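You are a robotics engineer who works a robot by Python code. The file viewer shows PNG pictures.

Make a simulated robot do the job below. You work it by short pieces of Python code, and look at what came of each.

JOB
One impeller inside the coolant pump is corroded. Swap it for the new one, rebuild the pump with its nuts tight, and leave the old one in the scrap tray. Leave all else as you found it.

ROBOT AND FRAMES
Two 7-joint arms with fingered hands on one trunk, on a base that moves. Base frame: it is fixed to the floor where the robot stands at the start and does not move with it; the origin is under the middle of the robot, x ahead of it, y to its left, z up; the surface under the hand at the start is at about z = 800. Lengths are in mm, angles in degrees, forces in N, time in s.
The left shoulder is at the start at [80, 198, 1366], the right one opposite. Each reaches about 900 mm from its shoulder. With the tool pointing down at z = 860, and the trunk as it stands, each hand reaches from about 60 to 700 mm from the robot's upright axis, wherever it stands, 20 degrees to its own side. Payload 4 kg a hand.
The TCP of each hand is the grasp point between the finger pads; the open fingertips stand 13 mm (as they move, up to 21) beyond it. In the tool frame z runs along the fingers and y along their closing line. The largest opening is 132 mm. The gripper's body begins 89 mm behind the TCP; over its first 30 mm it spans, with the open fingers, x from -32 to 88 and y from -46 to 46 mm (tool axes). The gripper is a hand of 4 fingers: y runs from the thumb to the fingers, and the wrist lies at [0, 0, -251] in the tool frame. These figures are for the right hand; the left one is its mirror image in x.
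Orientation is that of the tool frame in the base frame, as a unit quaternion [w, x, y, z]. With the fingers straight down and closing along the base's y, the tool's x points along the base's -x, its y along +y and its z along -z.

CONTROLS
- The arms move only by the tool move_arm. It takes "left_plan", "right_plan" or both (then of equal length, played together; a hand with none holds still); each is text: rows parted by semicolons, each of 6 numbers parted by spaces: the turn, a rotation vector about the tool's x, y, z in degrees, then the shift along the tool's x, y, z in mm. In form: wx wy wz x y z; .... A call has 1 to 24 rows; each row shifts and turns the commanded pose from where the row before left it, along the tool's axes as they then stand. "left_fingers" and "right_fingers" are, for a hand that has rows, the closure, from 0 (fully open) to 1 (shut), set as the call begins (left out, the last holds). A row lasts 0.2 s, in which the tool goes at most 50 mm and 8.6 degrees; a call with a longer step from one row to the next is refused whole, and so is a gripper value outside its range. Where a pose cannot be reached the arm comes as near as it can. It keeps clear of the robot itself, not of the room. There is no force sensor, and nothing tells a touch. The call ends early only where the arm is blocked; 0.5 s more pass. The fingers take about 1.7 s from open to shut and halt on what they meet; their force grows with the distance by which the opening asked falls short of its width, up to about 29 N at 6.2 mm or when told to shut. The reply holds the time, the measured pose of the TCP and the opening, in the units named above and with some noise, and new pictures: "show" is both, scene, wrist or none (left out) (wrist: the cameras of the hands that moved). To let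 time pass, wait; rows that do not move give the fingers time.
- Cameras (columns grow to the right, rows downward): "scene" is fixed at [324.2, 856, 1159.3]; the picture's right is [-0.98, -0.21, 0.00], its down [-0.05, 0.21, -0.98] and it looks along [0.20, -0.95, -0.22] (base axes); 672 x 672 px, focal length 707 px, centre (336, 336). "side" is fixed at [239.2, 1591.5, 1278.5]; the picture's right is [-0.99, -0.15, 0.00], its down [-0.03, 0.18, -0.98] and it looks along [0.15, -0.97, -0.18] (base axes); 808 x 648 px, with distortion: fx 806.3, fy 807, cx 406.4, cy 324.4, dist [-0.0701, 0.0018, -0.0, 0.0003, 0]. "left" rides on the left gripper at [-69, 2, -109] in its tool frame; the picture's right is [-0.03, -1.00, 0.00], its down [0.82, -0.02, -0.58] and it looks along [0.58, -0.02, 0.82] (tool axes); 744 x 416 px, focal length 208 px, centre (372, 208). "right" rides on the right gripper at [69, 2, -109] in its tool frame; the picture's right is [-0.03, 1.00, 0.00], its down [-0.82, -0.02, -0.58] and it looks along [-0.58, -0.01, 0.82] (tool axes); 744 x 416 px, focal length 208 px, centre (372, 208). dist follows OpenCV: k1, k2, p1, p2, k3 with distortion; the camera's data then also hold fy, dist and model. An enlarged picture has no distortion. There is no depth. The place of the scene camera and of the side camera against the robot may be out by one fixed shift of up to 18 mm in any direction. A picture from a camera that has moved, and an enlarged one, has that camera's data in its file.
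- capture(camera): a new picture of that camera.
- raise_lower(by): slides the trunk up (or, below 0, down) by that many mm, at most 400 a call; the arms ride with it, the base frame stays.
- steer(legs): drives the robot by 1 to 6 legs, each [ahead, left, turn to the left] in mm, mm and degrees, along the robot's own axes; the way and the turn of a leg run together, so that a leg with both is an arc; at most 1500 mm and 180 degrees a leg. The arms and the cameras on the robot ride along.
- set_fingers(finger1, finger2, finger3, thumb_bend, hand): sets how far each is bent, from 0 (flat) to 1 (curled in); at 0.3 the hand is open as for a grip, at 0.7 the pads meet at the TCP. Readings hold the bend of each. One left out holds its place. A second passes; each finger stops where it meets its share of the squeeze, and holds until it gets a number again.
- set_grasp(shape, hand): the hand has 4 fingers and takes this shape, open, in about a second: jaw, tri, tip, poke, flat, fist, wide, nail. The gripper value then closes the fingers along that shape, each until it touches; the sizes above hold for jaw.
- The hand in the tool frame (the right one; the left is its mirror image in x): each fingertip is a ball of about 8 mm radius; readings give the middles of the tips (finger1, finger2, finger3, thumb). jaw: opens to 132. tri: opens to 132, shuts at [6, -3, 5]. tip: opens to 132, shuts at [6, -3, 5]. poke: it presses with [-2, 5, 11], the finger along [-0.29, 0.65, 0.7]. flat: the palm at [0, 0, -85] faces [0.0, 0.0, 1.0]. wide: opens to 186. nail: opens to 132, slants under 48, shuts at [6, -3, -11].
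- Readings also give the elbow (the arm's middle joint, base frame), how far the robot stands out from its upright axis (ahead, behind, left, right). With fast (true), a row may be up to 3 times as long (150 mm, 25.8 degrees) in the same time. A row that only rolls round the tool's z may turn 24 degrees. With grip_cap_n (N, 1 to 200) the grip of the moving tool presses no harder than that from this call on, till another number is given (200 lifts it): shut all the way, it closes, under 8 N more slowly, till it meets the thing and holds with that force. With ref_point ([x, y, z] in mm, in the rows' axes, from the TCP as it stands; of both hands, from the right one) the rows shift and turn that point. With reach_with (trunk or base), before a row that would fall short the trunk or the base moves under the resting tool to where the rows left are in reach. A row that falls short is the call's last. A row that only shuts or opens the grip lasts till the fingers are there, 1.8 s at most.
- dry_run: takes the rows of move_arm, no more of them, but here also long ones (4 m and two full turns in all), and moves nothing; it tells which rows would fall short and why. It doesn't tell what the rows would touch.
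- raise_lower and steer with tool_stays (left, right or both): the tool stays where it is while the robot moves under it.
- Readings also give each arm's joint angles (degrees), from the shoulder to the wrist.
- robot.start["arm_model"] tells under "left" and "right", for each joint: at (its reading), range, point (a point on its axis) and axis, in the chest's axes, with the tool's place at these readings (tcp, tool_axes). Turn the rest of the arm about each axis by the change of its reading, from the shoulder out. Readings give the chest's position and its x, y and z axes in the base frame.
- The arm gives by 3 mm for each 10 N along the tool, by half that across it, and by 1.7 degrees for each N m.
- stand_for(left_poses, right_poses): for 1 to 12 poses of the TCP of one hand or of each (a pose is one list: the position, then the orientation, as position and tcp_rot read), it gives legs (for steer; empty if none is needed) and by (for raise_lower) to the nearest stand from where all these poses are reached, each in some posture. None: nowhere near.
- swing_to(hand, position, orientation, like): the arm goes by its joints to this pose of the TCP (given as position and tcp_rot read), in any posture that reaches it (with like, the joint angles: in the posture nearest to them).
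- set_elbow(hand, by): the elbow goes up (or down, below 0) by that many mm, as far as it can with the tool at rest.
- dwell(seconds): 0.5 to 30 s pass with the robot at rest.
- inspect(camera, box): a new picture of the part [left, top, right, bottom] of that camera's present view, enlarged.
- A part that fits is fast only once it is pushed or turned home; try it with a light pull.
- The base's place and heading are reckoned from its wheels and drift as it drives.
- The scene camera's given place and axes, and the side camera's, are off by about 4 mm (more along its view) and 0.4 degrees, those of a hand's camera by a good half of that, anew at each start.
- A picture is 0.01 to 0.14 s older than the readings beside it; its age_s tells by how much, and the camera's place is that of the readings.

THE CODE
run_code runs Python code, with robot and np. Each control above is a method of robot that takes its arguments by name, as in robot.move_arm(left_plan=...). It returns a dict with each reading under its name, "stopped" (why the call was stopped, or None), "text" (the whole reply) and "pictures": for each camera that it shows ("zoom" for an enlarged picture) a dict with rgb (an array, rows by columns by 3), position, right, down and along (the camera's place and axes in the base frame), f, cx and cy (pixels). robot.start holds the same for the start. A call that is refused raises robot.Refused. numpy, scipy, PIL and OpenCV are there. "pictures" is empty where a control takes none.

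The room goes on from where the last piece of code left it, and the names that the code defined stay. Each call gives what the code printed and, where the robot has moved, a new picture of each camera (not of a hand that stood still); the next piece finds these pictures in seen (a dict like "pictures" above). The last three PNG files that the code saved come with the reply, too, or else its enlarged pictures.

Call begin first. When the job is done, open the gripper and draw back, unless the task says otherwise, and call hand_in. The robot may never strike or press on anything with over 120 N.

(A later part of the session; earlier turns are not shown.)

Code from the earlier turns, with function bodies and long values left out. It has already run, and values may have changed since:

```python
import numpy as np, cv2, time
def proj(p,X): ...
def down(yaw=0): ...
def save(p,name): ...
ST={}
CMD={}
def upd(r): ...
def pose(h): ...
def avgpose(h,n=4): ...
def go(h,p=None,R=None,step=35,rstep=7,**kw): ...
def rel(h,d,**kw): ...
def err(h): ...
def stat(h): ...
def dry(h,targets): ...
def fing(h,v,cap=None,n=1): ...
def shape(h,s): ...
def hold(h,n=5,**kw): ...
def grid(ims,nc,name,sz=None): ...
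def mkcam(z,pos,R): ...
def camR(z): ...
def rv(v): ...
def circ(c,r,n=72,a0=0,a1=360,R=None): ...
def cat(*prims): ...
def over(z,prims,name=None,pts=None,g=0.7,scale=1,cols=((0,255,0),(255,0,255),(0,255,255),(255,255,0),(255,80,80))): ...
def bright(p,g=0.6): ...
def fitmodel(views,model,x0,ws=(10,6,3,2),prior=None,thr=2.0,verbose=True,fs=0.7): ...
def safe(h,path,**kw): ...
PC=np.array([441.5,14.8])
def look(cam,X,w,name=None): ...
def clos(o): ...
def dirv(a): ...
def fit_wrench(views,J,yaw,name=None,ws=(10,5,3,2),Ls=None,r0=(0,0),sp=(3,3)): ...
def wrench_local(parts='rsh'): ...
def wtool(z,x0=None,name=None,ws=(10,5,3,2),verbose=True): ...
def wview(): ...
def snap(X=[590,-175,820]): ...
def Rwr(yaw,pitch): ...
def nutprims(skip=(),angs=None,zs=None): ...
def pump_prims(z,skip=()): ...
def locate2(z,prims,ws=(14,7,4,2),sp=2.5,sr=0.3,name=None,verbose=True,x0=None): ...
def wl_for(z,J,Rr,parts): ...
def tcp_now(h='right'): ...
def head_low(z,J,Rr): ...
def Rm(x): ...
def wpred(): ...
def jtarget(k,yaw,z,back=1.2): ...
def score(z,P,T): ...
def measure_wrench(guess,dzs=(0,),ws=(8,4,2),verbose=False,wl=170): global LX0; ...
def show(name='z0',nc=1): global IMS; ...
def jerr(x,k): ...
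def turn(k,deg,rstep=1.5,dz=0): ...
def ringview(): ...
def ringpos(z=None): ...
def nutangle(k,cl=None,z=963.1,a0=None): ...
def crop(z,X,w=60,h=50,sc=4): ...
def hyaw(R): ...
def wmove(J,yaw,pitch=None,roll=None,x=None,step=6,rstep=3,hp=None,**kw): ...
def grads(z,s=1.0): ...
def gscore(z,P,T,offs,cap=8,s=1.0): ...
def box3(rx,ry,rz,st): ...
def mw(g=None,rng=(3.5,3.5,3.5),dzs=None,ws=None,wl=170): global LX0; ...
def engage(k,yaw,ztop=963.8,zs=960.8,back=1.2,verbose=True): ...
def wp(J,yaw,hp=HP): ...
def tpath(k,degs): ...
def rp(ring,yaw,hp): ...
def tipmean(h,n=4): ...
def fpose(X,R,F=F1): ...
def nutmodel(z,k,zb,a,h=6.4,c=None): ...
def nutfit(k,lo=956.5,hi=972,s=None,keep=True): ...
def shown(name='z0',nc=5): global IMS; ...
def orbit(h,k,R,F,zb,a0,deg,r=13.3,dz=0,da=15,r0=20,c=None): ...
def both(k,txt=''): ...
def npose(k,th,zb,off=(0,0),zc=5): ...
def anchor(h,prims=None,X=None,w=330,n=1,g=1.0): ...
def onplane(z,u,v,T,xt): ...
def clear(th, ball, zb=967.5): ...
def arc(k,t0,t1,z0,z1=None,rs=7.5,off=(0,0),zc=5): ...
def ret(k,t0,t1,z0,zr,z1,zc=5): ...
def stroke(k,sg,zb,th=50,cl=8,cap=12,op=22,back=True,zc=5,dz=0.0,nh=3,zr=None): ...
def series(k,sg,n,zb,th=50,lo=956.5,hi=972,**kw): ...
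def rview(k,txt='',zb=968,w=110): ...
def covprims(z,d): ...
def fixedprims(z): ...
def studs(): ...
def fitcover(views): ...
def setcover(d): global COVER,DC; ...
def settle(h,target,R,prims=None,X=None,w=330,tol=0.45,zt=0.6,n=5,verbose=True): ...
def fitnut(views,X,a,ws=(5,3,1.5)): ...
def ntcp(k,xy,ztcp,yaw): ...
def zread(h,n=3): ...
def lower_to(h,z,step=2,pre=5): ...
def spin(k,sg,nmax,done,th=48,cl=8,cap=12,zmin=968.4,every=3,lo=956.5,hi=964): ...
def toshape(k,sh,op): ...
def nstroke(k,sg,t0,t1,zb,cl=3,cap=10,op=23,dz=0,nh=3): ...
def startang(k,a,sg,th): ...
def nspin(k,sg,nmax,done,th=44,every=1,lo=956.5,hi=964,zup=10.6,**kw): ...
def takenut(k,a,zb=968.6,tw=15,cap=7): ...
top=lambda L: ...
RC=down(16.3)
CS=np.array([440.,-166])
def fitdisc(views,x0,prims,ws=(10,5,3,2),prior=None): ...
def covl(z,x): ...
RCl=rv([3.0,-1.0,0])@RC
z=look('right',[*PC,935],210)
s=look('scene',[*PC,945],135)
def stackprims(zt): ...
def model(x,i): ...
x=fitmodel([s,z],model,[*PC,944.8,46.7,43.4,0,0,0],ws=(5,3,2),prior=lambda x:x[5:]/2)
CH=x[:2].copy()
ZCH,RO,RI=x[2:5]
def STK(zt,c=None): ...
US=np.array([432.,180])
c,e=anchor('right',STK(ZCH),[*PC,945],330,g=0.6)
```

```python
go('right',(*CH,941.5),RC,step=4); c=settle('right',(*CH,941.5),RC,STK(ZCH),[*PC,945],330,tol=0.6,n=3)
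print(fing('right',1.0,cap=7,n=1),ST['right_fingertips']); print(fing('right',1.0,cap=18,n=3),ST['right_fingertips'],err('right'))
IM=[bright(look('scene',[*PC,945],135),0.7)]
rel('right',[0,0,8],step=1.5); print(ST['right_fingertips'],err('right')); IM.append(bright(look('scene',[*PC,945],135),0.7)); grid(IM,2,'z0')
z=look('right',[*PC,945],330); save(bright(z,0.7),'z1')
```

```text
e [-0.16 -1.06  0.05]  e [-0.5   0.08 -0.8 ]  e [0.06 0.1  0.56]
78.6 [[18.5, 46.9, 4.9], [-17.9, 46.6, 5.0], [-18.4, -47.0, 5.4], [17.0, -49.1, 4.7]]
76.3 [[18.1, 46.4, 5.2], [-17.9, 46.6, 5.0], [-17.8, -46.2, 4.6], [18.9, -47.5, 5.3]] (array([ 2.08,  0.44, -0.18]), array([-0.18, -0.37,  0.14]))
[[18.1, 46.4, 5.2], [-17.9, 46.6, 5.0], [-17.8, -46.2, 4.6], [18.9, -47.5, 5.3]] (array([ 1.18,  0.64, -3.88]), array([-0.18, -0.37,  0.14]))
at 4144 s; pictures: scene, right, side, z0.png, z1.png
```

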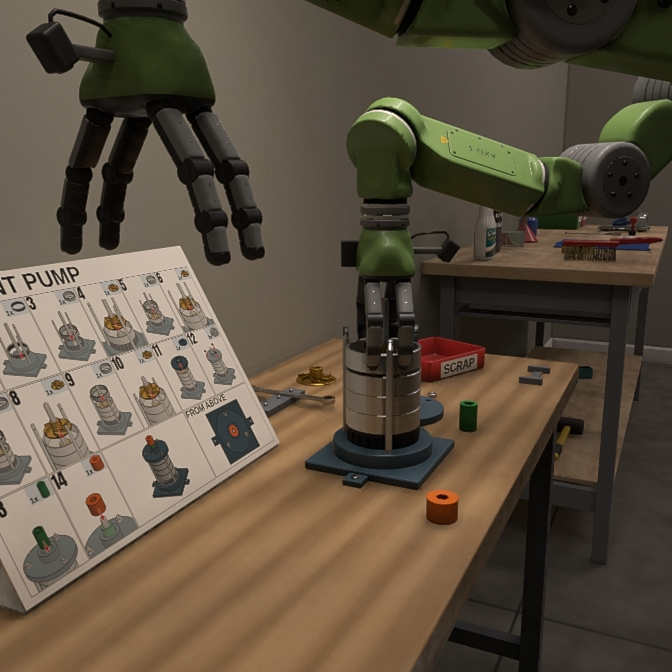

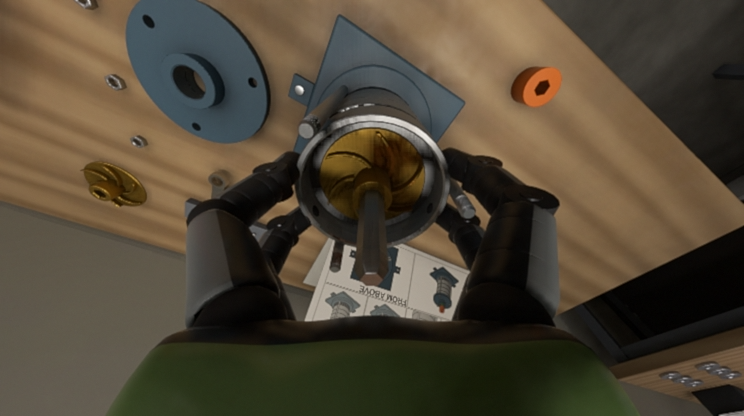

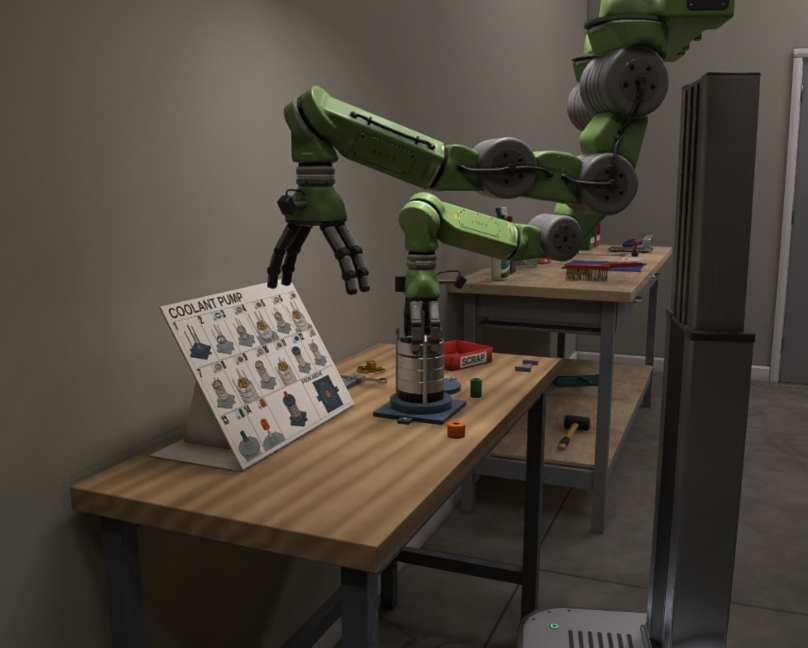

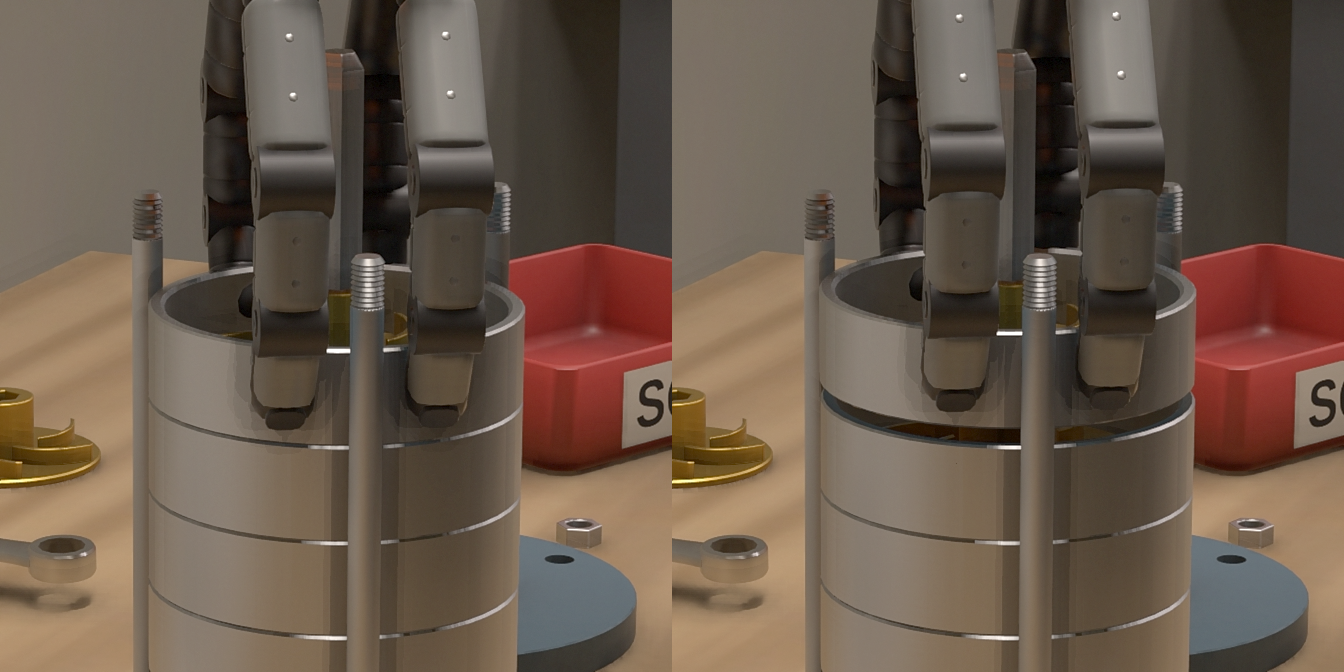

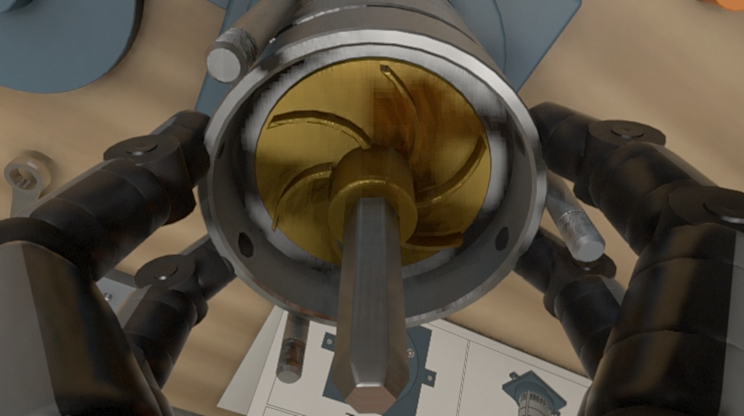

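```python
IM=[]
for dz in (10,15,20,25,20,18):
    rel('right',[0,0,dz],step=2.5); e=err('right'); print(np.round(pose('right')[0],1),e,ST['right_fingertips'])
    IM.append(cv2.resize(bright(look('scene',[*PC,975],150),0.7),(560,560)))
    if e[0][2]<-7: print('lag'); break
grid(IM,3,'z0')
```

```text
[444.4  15.  958.8] (array([ 3.08,  0.44, -0.98]), array([-0.18, -0.37,  0.14])) [[18.1, 46.4, 5.2], [-17.9, 46.6, 5.0], [-17.8, -46.2, 4.6], [18.9, -47.5, 5.3]]
[443.4  15.2 972.4] (array([ 2.08,  0.64, -2.38]), array([-0.18, -0.37,  0.14])) [[18.1, 46.4, 5.2], [-17.6, 45.5, 4.7], [-17.8, -46.2, 4.6], [18.9, -47.5, 5.3]]
[442.6  16.  993.9] (array([ 1.28,  1.44, -0.88]), array([-0.18, -0.37,  0.14])) [[18.1, 46.4, 5.2], [-17.6, 45.5, 4.7], [-17.8, -46.2, 4.6], [18.9, -47.5, 5.3]]
[ 442.8   14.6 1019. ] (array([ 1.48,  0.04, -0.78]), array([-0.18, -0.37,  0.14])) [[18.1, 46.4, 5.2], [-17.6, 45.5, 4.7], [-17.8, -46.2, 4.6], [18.9, -47.5, 5.3]]
[ 441.7   16.2 1038.3] (array([ 0.38,  1.64, -1.48]), array([-0.18, -0.37,  0.14])) [[18.1, 46.4, 5.2], [-17.6, 45.5, 4.7], [-17.8, -46.2, 4.6], [18.9, -47.5, 5.3]]
[ 441.9   16.1 1056.8] (array([ 0.58,  1.54, -0.98]), array([-0.18, -0.37,  0.14])) [[18.1, 46.4, 5.2], [-17.6, 45.5, 4.7], [-17.8, -46.2, 4.6], [18.9, -47.5, 5.3]]
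at 4157 s; pictures: scene, right, side, z0.png
```

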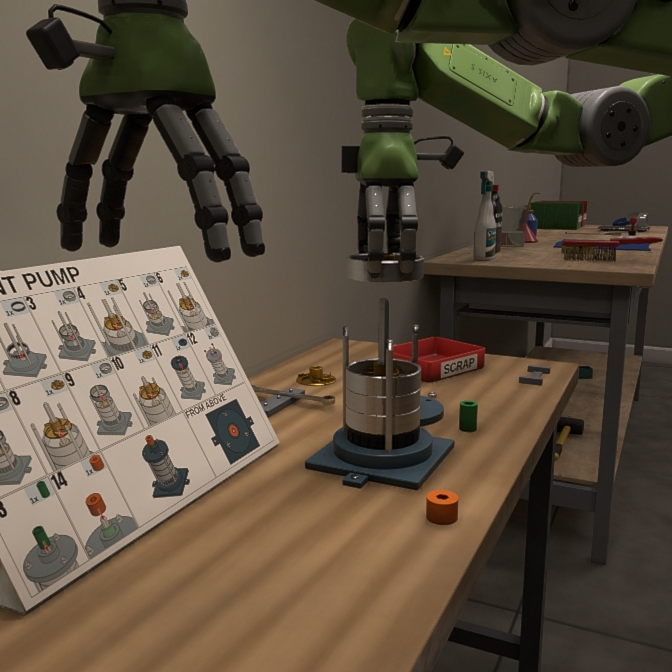

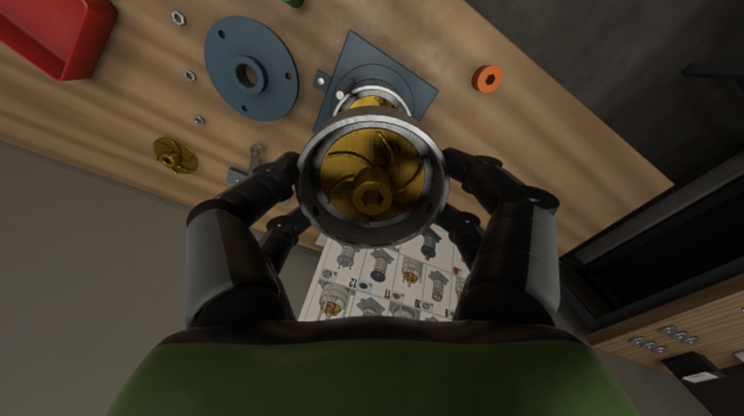

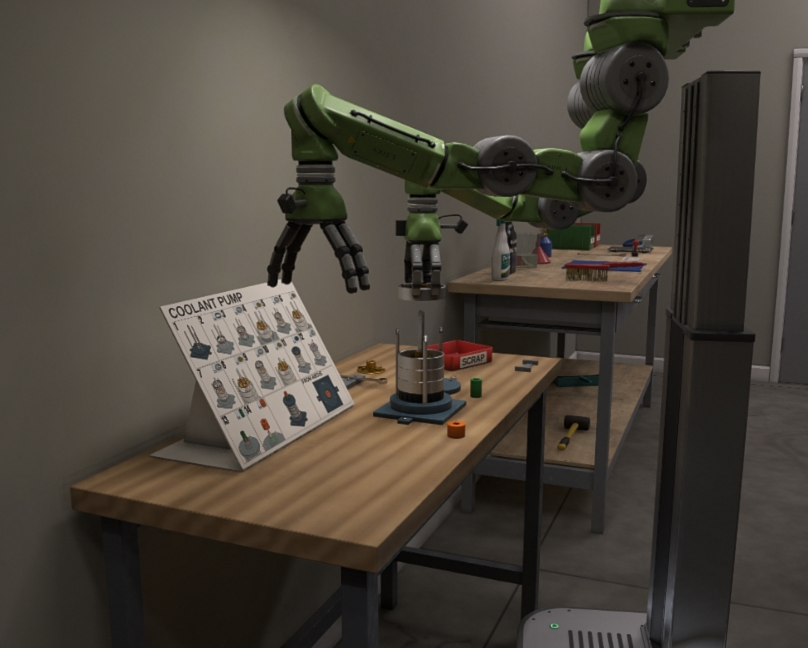

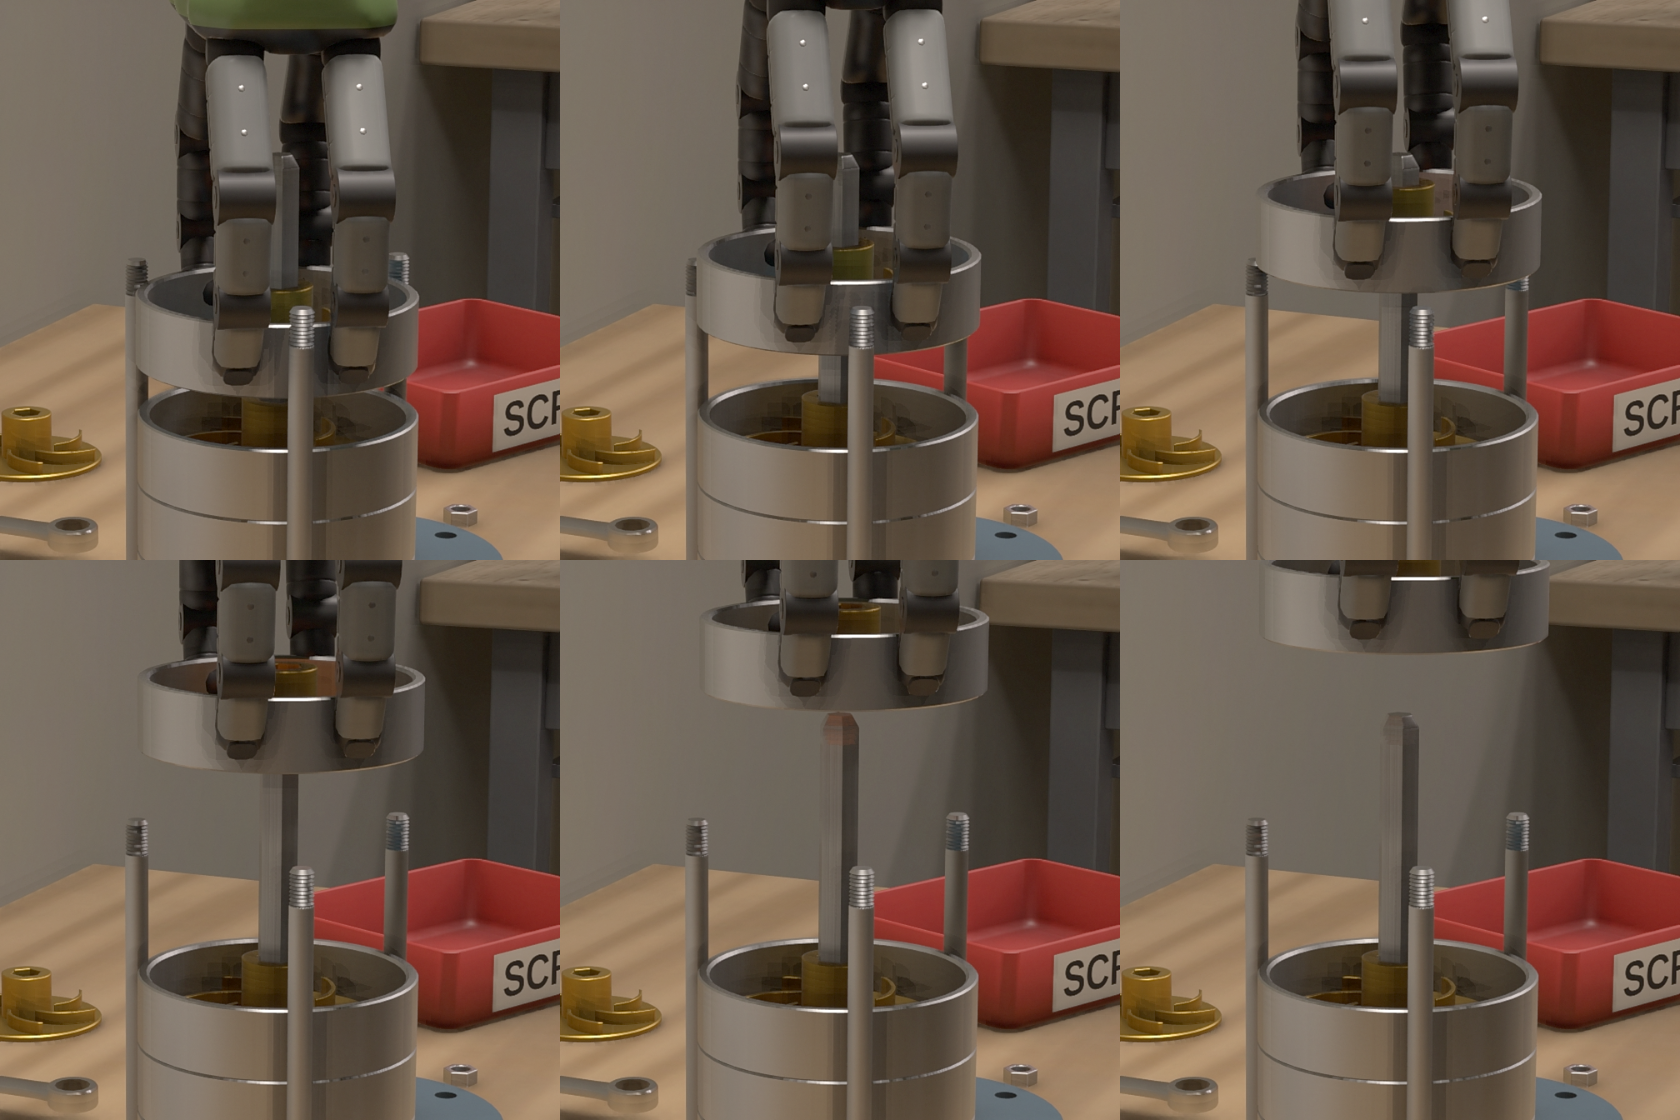

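```python
def chl(z,x):
    v=z['position'][:2]-x[:2]; a=np.degrees(np.arctan2(v[1],v[0]))
    pr=[circ([0,0,0],RO,70),circ([0,0,0],RI,70)]
    if z.get('cam')!='right' : pr.append(circ([0,0,-23.8],RO,40,a-75,a+75))
    return cat(*pr)
def holdfit(g,name='z1',w=330):
    s=look('scene',g,140); s['cam']='scene'; z=look('right',g,w); z['cam']='right'
    x,m=fitdisc([s,z],[*g,0,0],chl,ws=(12,6,3,2))
    a=over(z,[m(x,1)[1:]]); b=over(s,[m(x,0)[1:]]); save(np.hstack([a,b[128:128+416]]),name); return x,s,z
x,s,z=holdfit(pose('right')[0]+[0,0,3]); print(x,z['T'][0]); CHT=x[:3]-z['T'][0]
Rl=rv([-x[3],-x[4],0])@RC
safe('right',[((*(US+[0,-10]),1052),Rl),((*US,1000),Rl),((*US,850),Rl)],step=14); hold('right',2); stat('right')
x2,s,z=holdfit(pose('right')[0]+[0,0,3],'z0'); print(x2,z['T'][0])
```

```text
fit n 197 of 320 med 0.53 inl 0.68
[ 441.55   14.93 1059.6     0.44   -0.43] [ 441.34   15.4  1057.26]
right pos [433.  183.9 847.9] err [ 1.   3.9 -2.1] [-0.05 -0.27  0.14] open 76.5 q [-47.4, 29.0, 12.9, 40.2, 149.4, 98.9, 90.7] chest 1427.2 t 4165.1
fit n 208 of 320 med 0.44 inl 0.78
[432.63 182.32 850.1    0.54   0.93] [432.53 183.09 847.83]
at 4165 s; pictures: scene, right, side, z1.png, z0.png
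```

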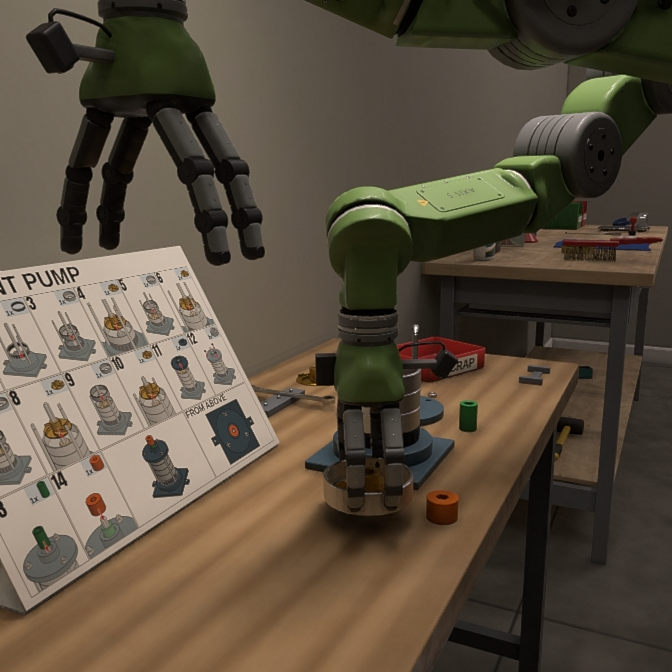

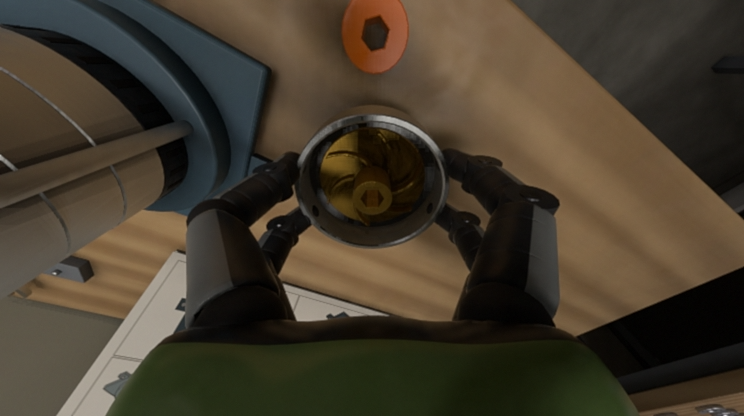

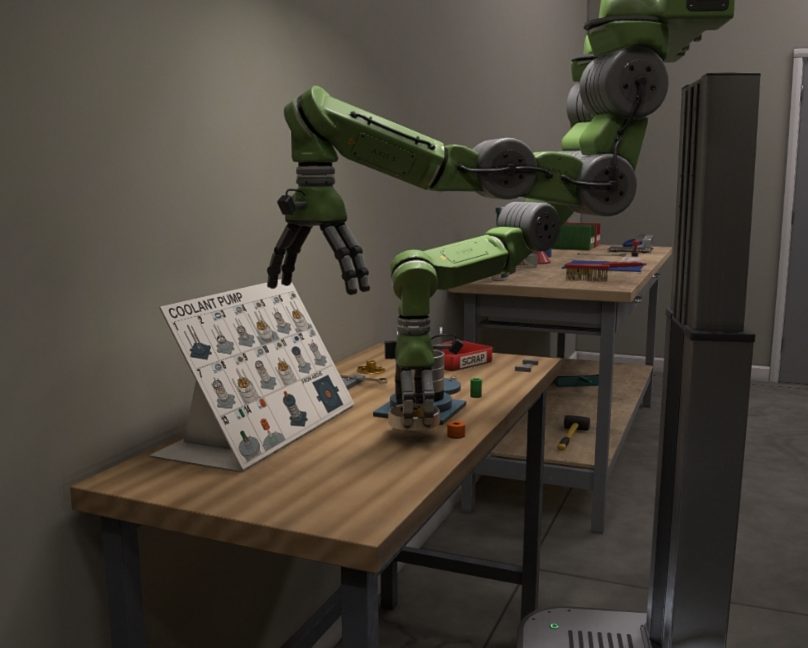

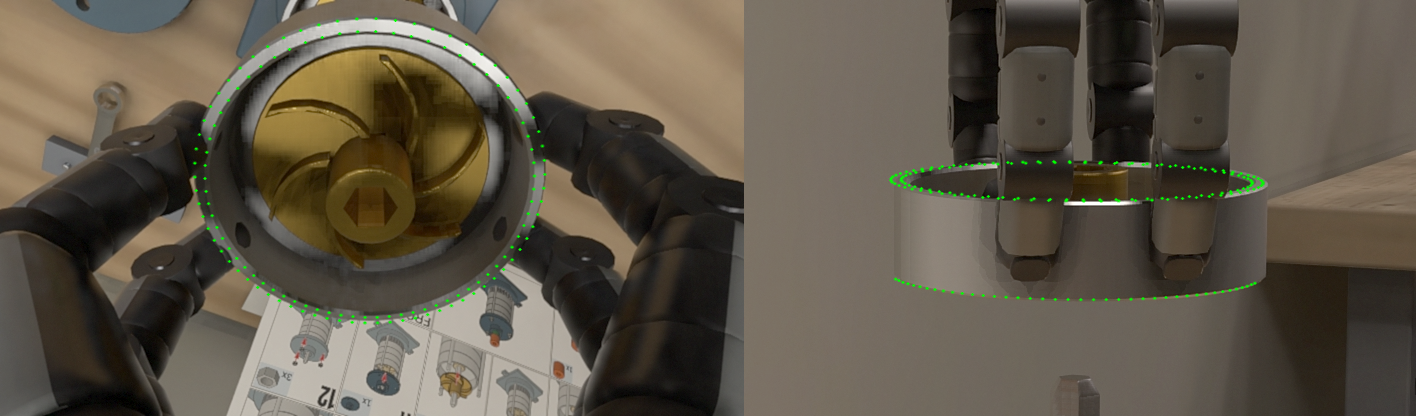

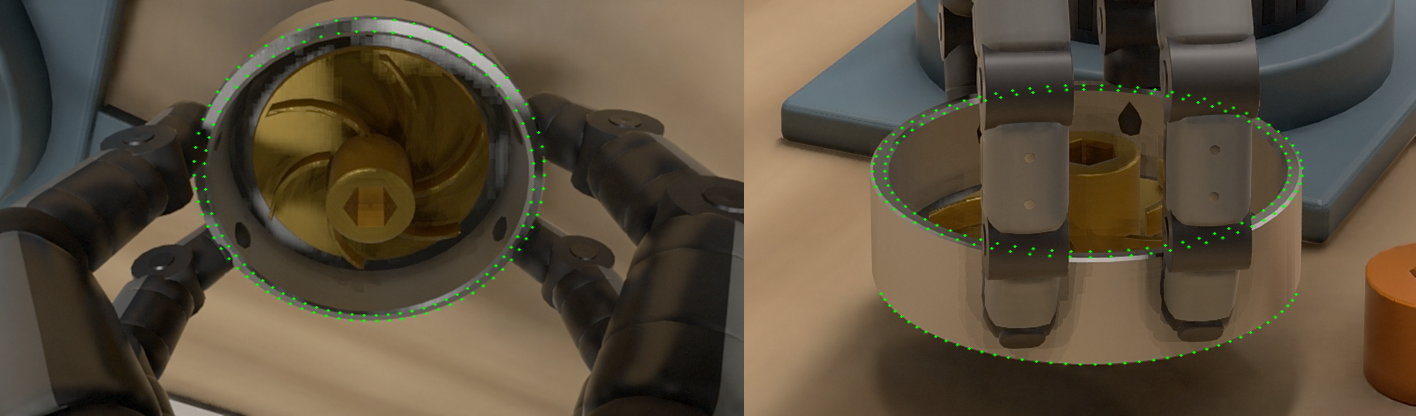

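```python
print(dry('right',[(CMD['right'][0]+[0,3,-27],CMD['right'][1])])[:60])
rel('right',[0,3,0],step=3)
print(lower_to('right',821.6),err('right')); rel('right',[0,0,-1],step=1); print(zread('right'))
fing('right',clos(84),cap=7,n=3); fing('right',clos(104),cap=7,n=3); rel('right',[0,0,35],step=6)
U4,s,z=holdfit(np.array([432.5,186,824]),'z2'); print(U4)
safe('right',[((432,170,1040),RC),((*(PC+45*dirv(16.3)),1045),RC)],step=25); fing('right',0,cap=200,n=2)
z=look('right',[*PC,915],200); save(cv2.resize(z['rgb'],None,fx=2,fy=2),'z1'); s=look('scene',[*PC,925],135); save(bright(s,0.7),'z0')
```

```text
every row is in reach
right fingertips at the last pose, as 
[434.1  184.55 822.3 ] (array([ 2.1 ,  1.6 , -1.37]), array([-0.05, -0.27,  0.14]))
[433.1 183.9 822.3]
fit n 180 of 320 med 0.45 inl 0.86
[432.25 184.63 823.4    0.25  -0.05]
at 4185 s; pictures: scene, right, side, z2.png, z1.png, z0.png
```

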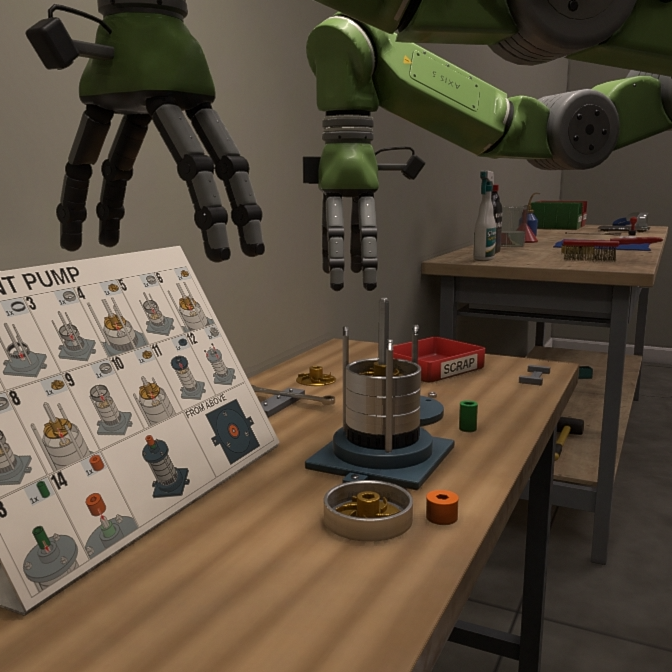

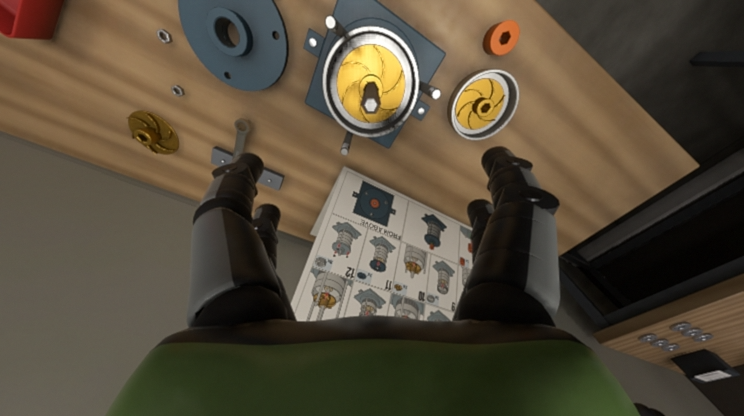

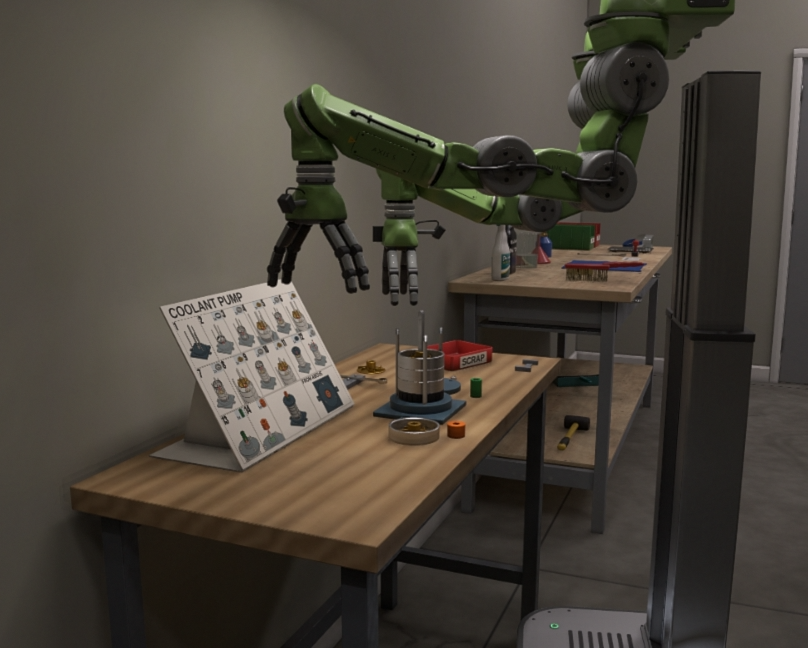

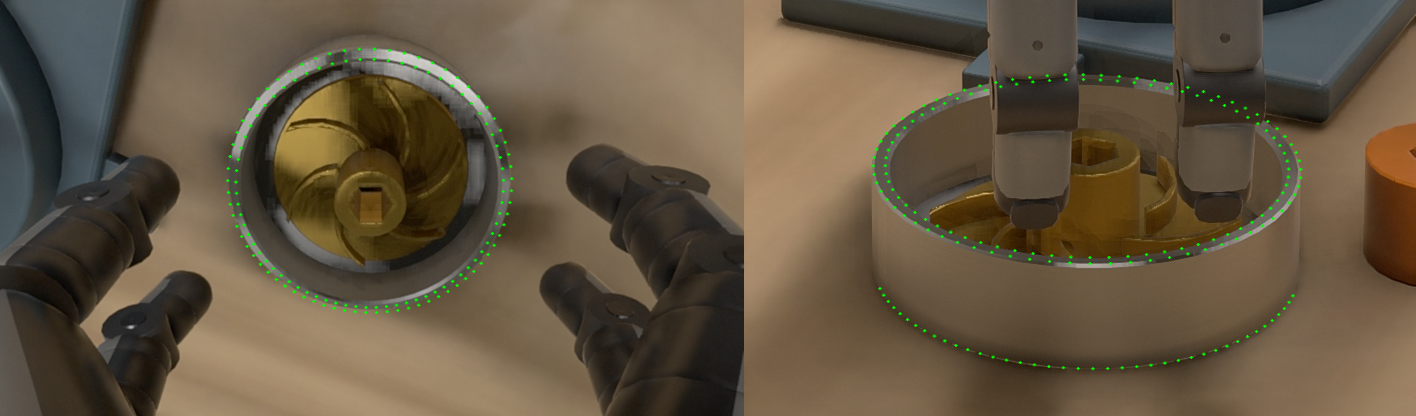

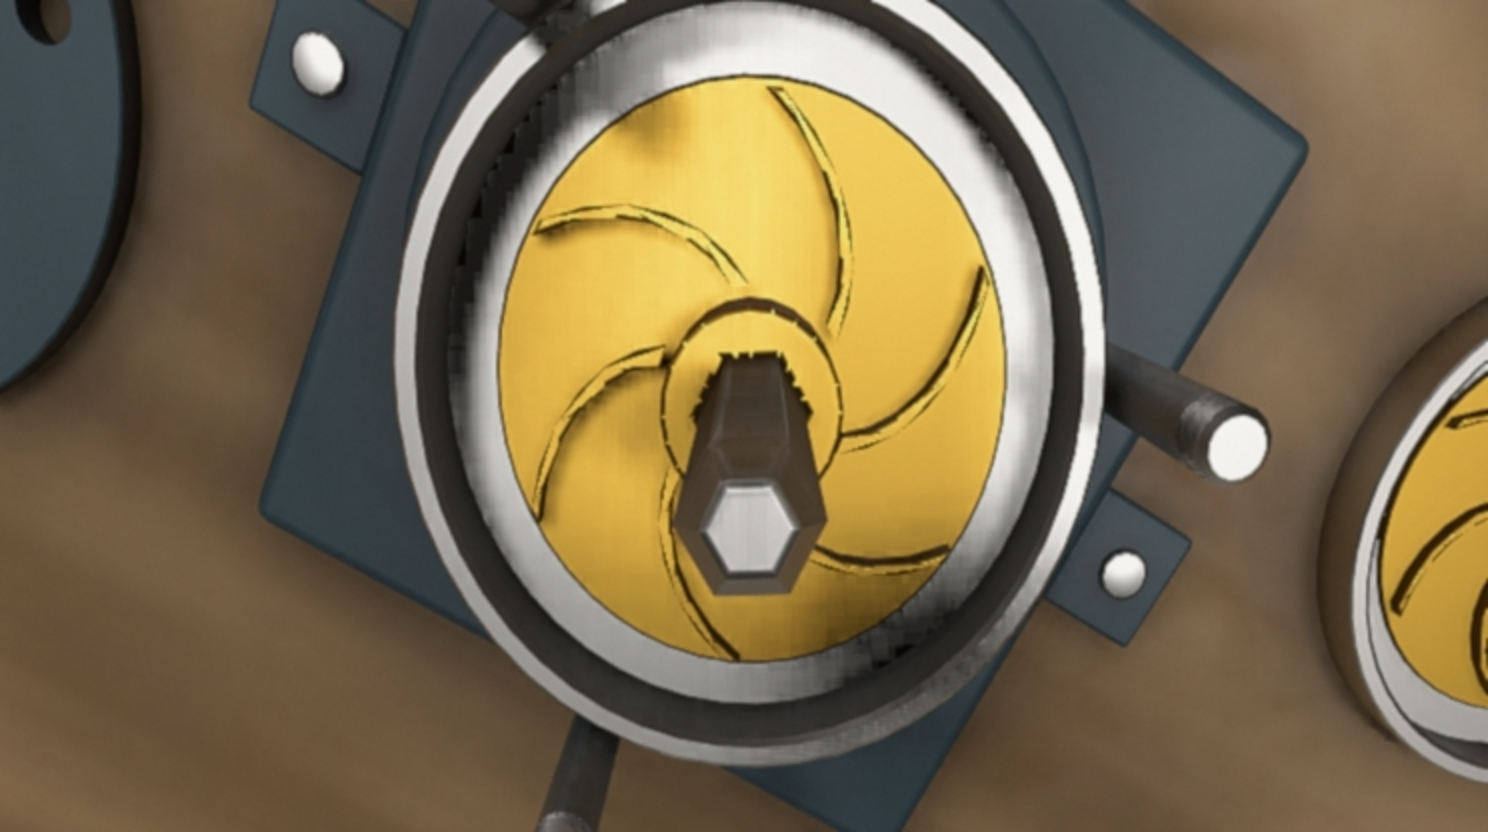

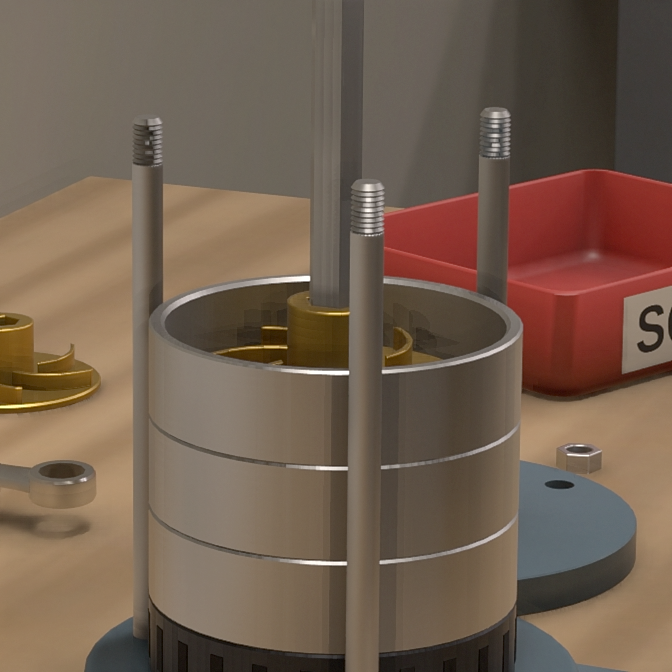

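```python
safe('right',[((*(PC+60*dirv(5)),1035),down(3))],step=20); fing('right',clos(96),n=3); hold('right',2)
p,R=avgpose('right',3)
s=look('scene',p+[0,0,75],190)
im=np.ascontiguousarray(cv2.resize(bright(s,0.6),None,fx=2,fy=2,interpolation=cv2.INTER_CUBIC))
for xt in range(-80,101,10):
    a,b=proj(s,np.array([p+R@[xt,0,-200],p+R@[xt,0,20]]))*2; cv2.line(im,tuple(a.astype(int)),tuple(b.astype(int)),(0,255,0) if xt%50 else (255,255,0),1)
    cv2.putText(im,str(xt),tuple((b+[-12,18]).astype(int)),0,0.45,(255,255,255),1)
for zt in range(-200,21,10):
    a,b=proj(s,np.array([p+R@[-80,0,zt],p+R@[100,0,zt]]))*2; cv2.line(im,tuple(a.astype(int)),tuple(b.astype(int)),(0,255,0) if zt%50 else (255,255,0),1)
    cv2.putText(im,str(zt),tuple((b+[6,4]).astype(int)),0,0.45,(255,255,255),1)
save(im,'z0'); print(ST['right_fingertips'],ST['right_bend'])
```

```text
[[18.0, 56.0, 5.7], [-18.1, 56.1, 4.8], [-18.2, -56.1, 4.4], [19.4, -56.0, 5.1]] [0.41, 0.41, 0.41, 0.41]
at 4191 s; pictures: scene, right, side, z0.png
```

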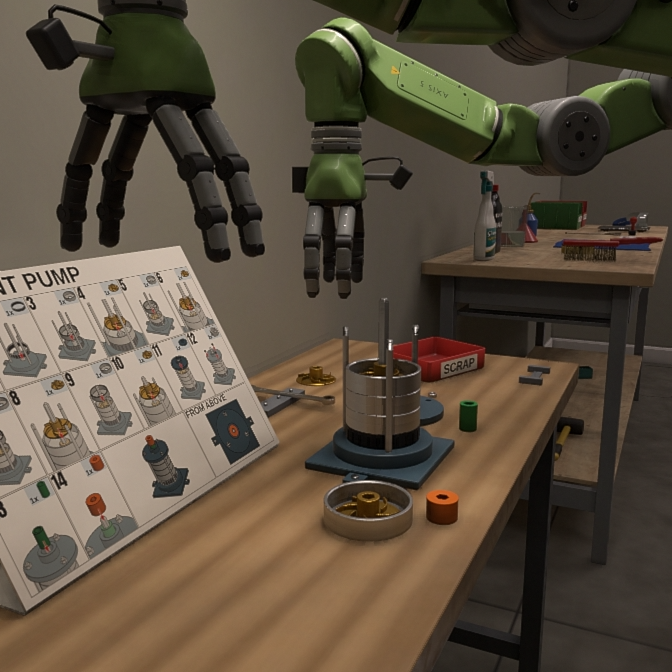

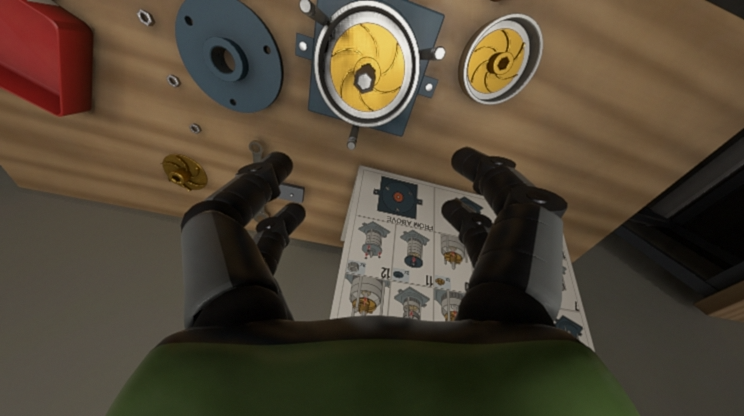

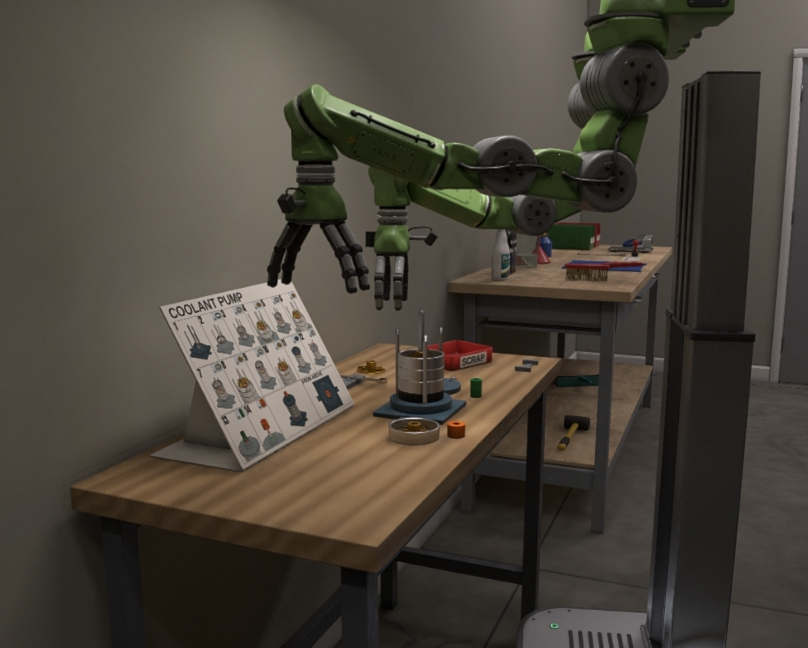

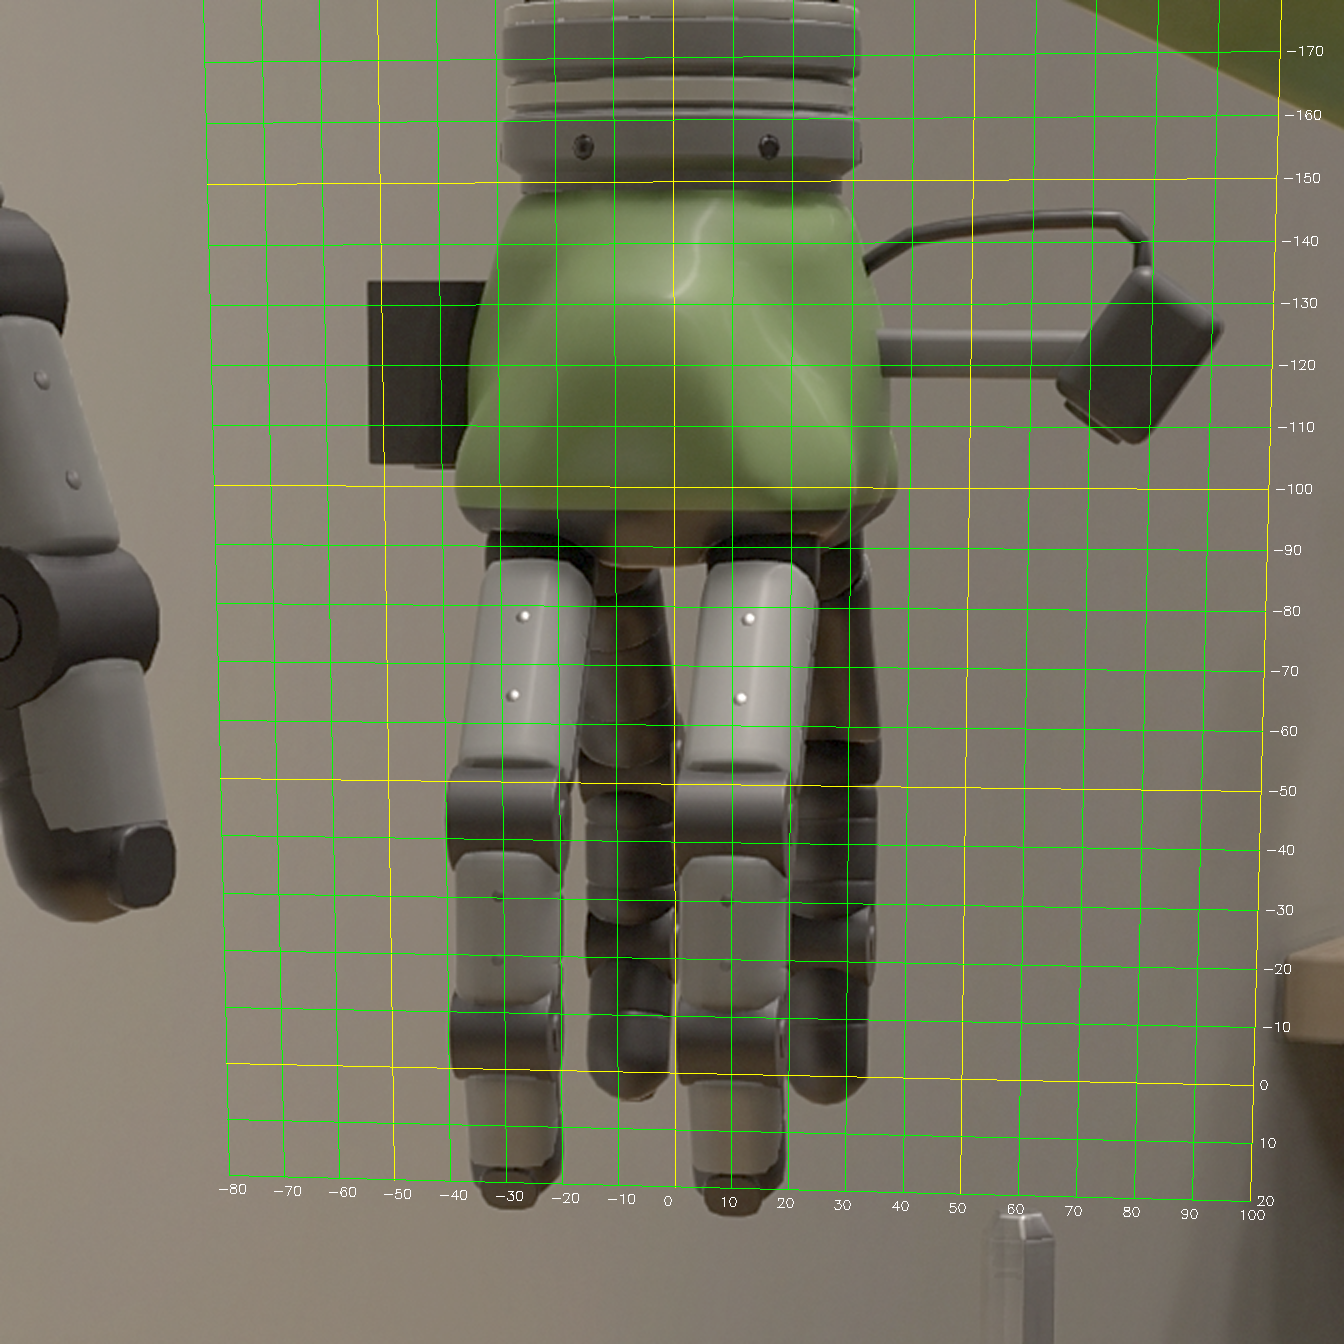

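```python
for b in (0.1,0.2,0.44,0.55,0.65,0.85):
    upd(robot.set_fingers(hand='right',finger1=b,finger2=b,finger3=b,thumb_bend=b)); print(b,ST['right_fingertips'])
shape('right','jaw'); print(fing('right',clos(106),cap=200,n=5),ST['right_fingertips'])
```

```text
0.1 [[17.9, 89.2, -3.4], [-17.9, 87.1, -1.7], [-18.2, -87.5, -2.5], [18.6, -90.0, -3.1]]
0.2 [[17.9, 84.6, 0.0], [-18.3, 83.3, -0.1], [-18.0, -84.7, 0.0], [19.3, -83.8, -0.2]]
0.44 [[18.1, 60.5, 5.7], [-18.0, 59.6, 6.6], [-17.9, -61.9, 6.3], [18.3, -71.2, 5.2]]
0.55 [[18.0, 33.0, 5.4], [-17.8, 32.8, 6.3], [-18.0, -32.9, 5.2], [18.5, -33.2, 5.1]]
0.65 [[18.7, 17.0, 4.9], [-18.0, 16.5, 4.5], [-18.3, -16.9, 4.9], [19.7, -15.8, 5.1]]
0.85 [[18.3, 10.9, 2.2], [-16.7, 4.8, 0.4], [-18.4, -4.3, 0.2], [18.8, 0.6, -0.7]]
104.8 [[18.4, 61.0, 4.7], [-17.8, 61.3, 4.6], [-17.7, -60.5, 5.0], [18.6, -60.6, 4.8]]
at 4199 s; pictures: scene, right, side
```

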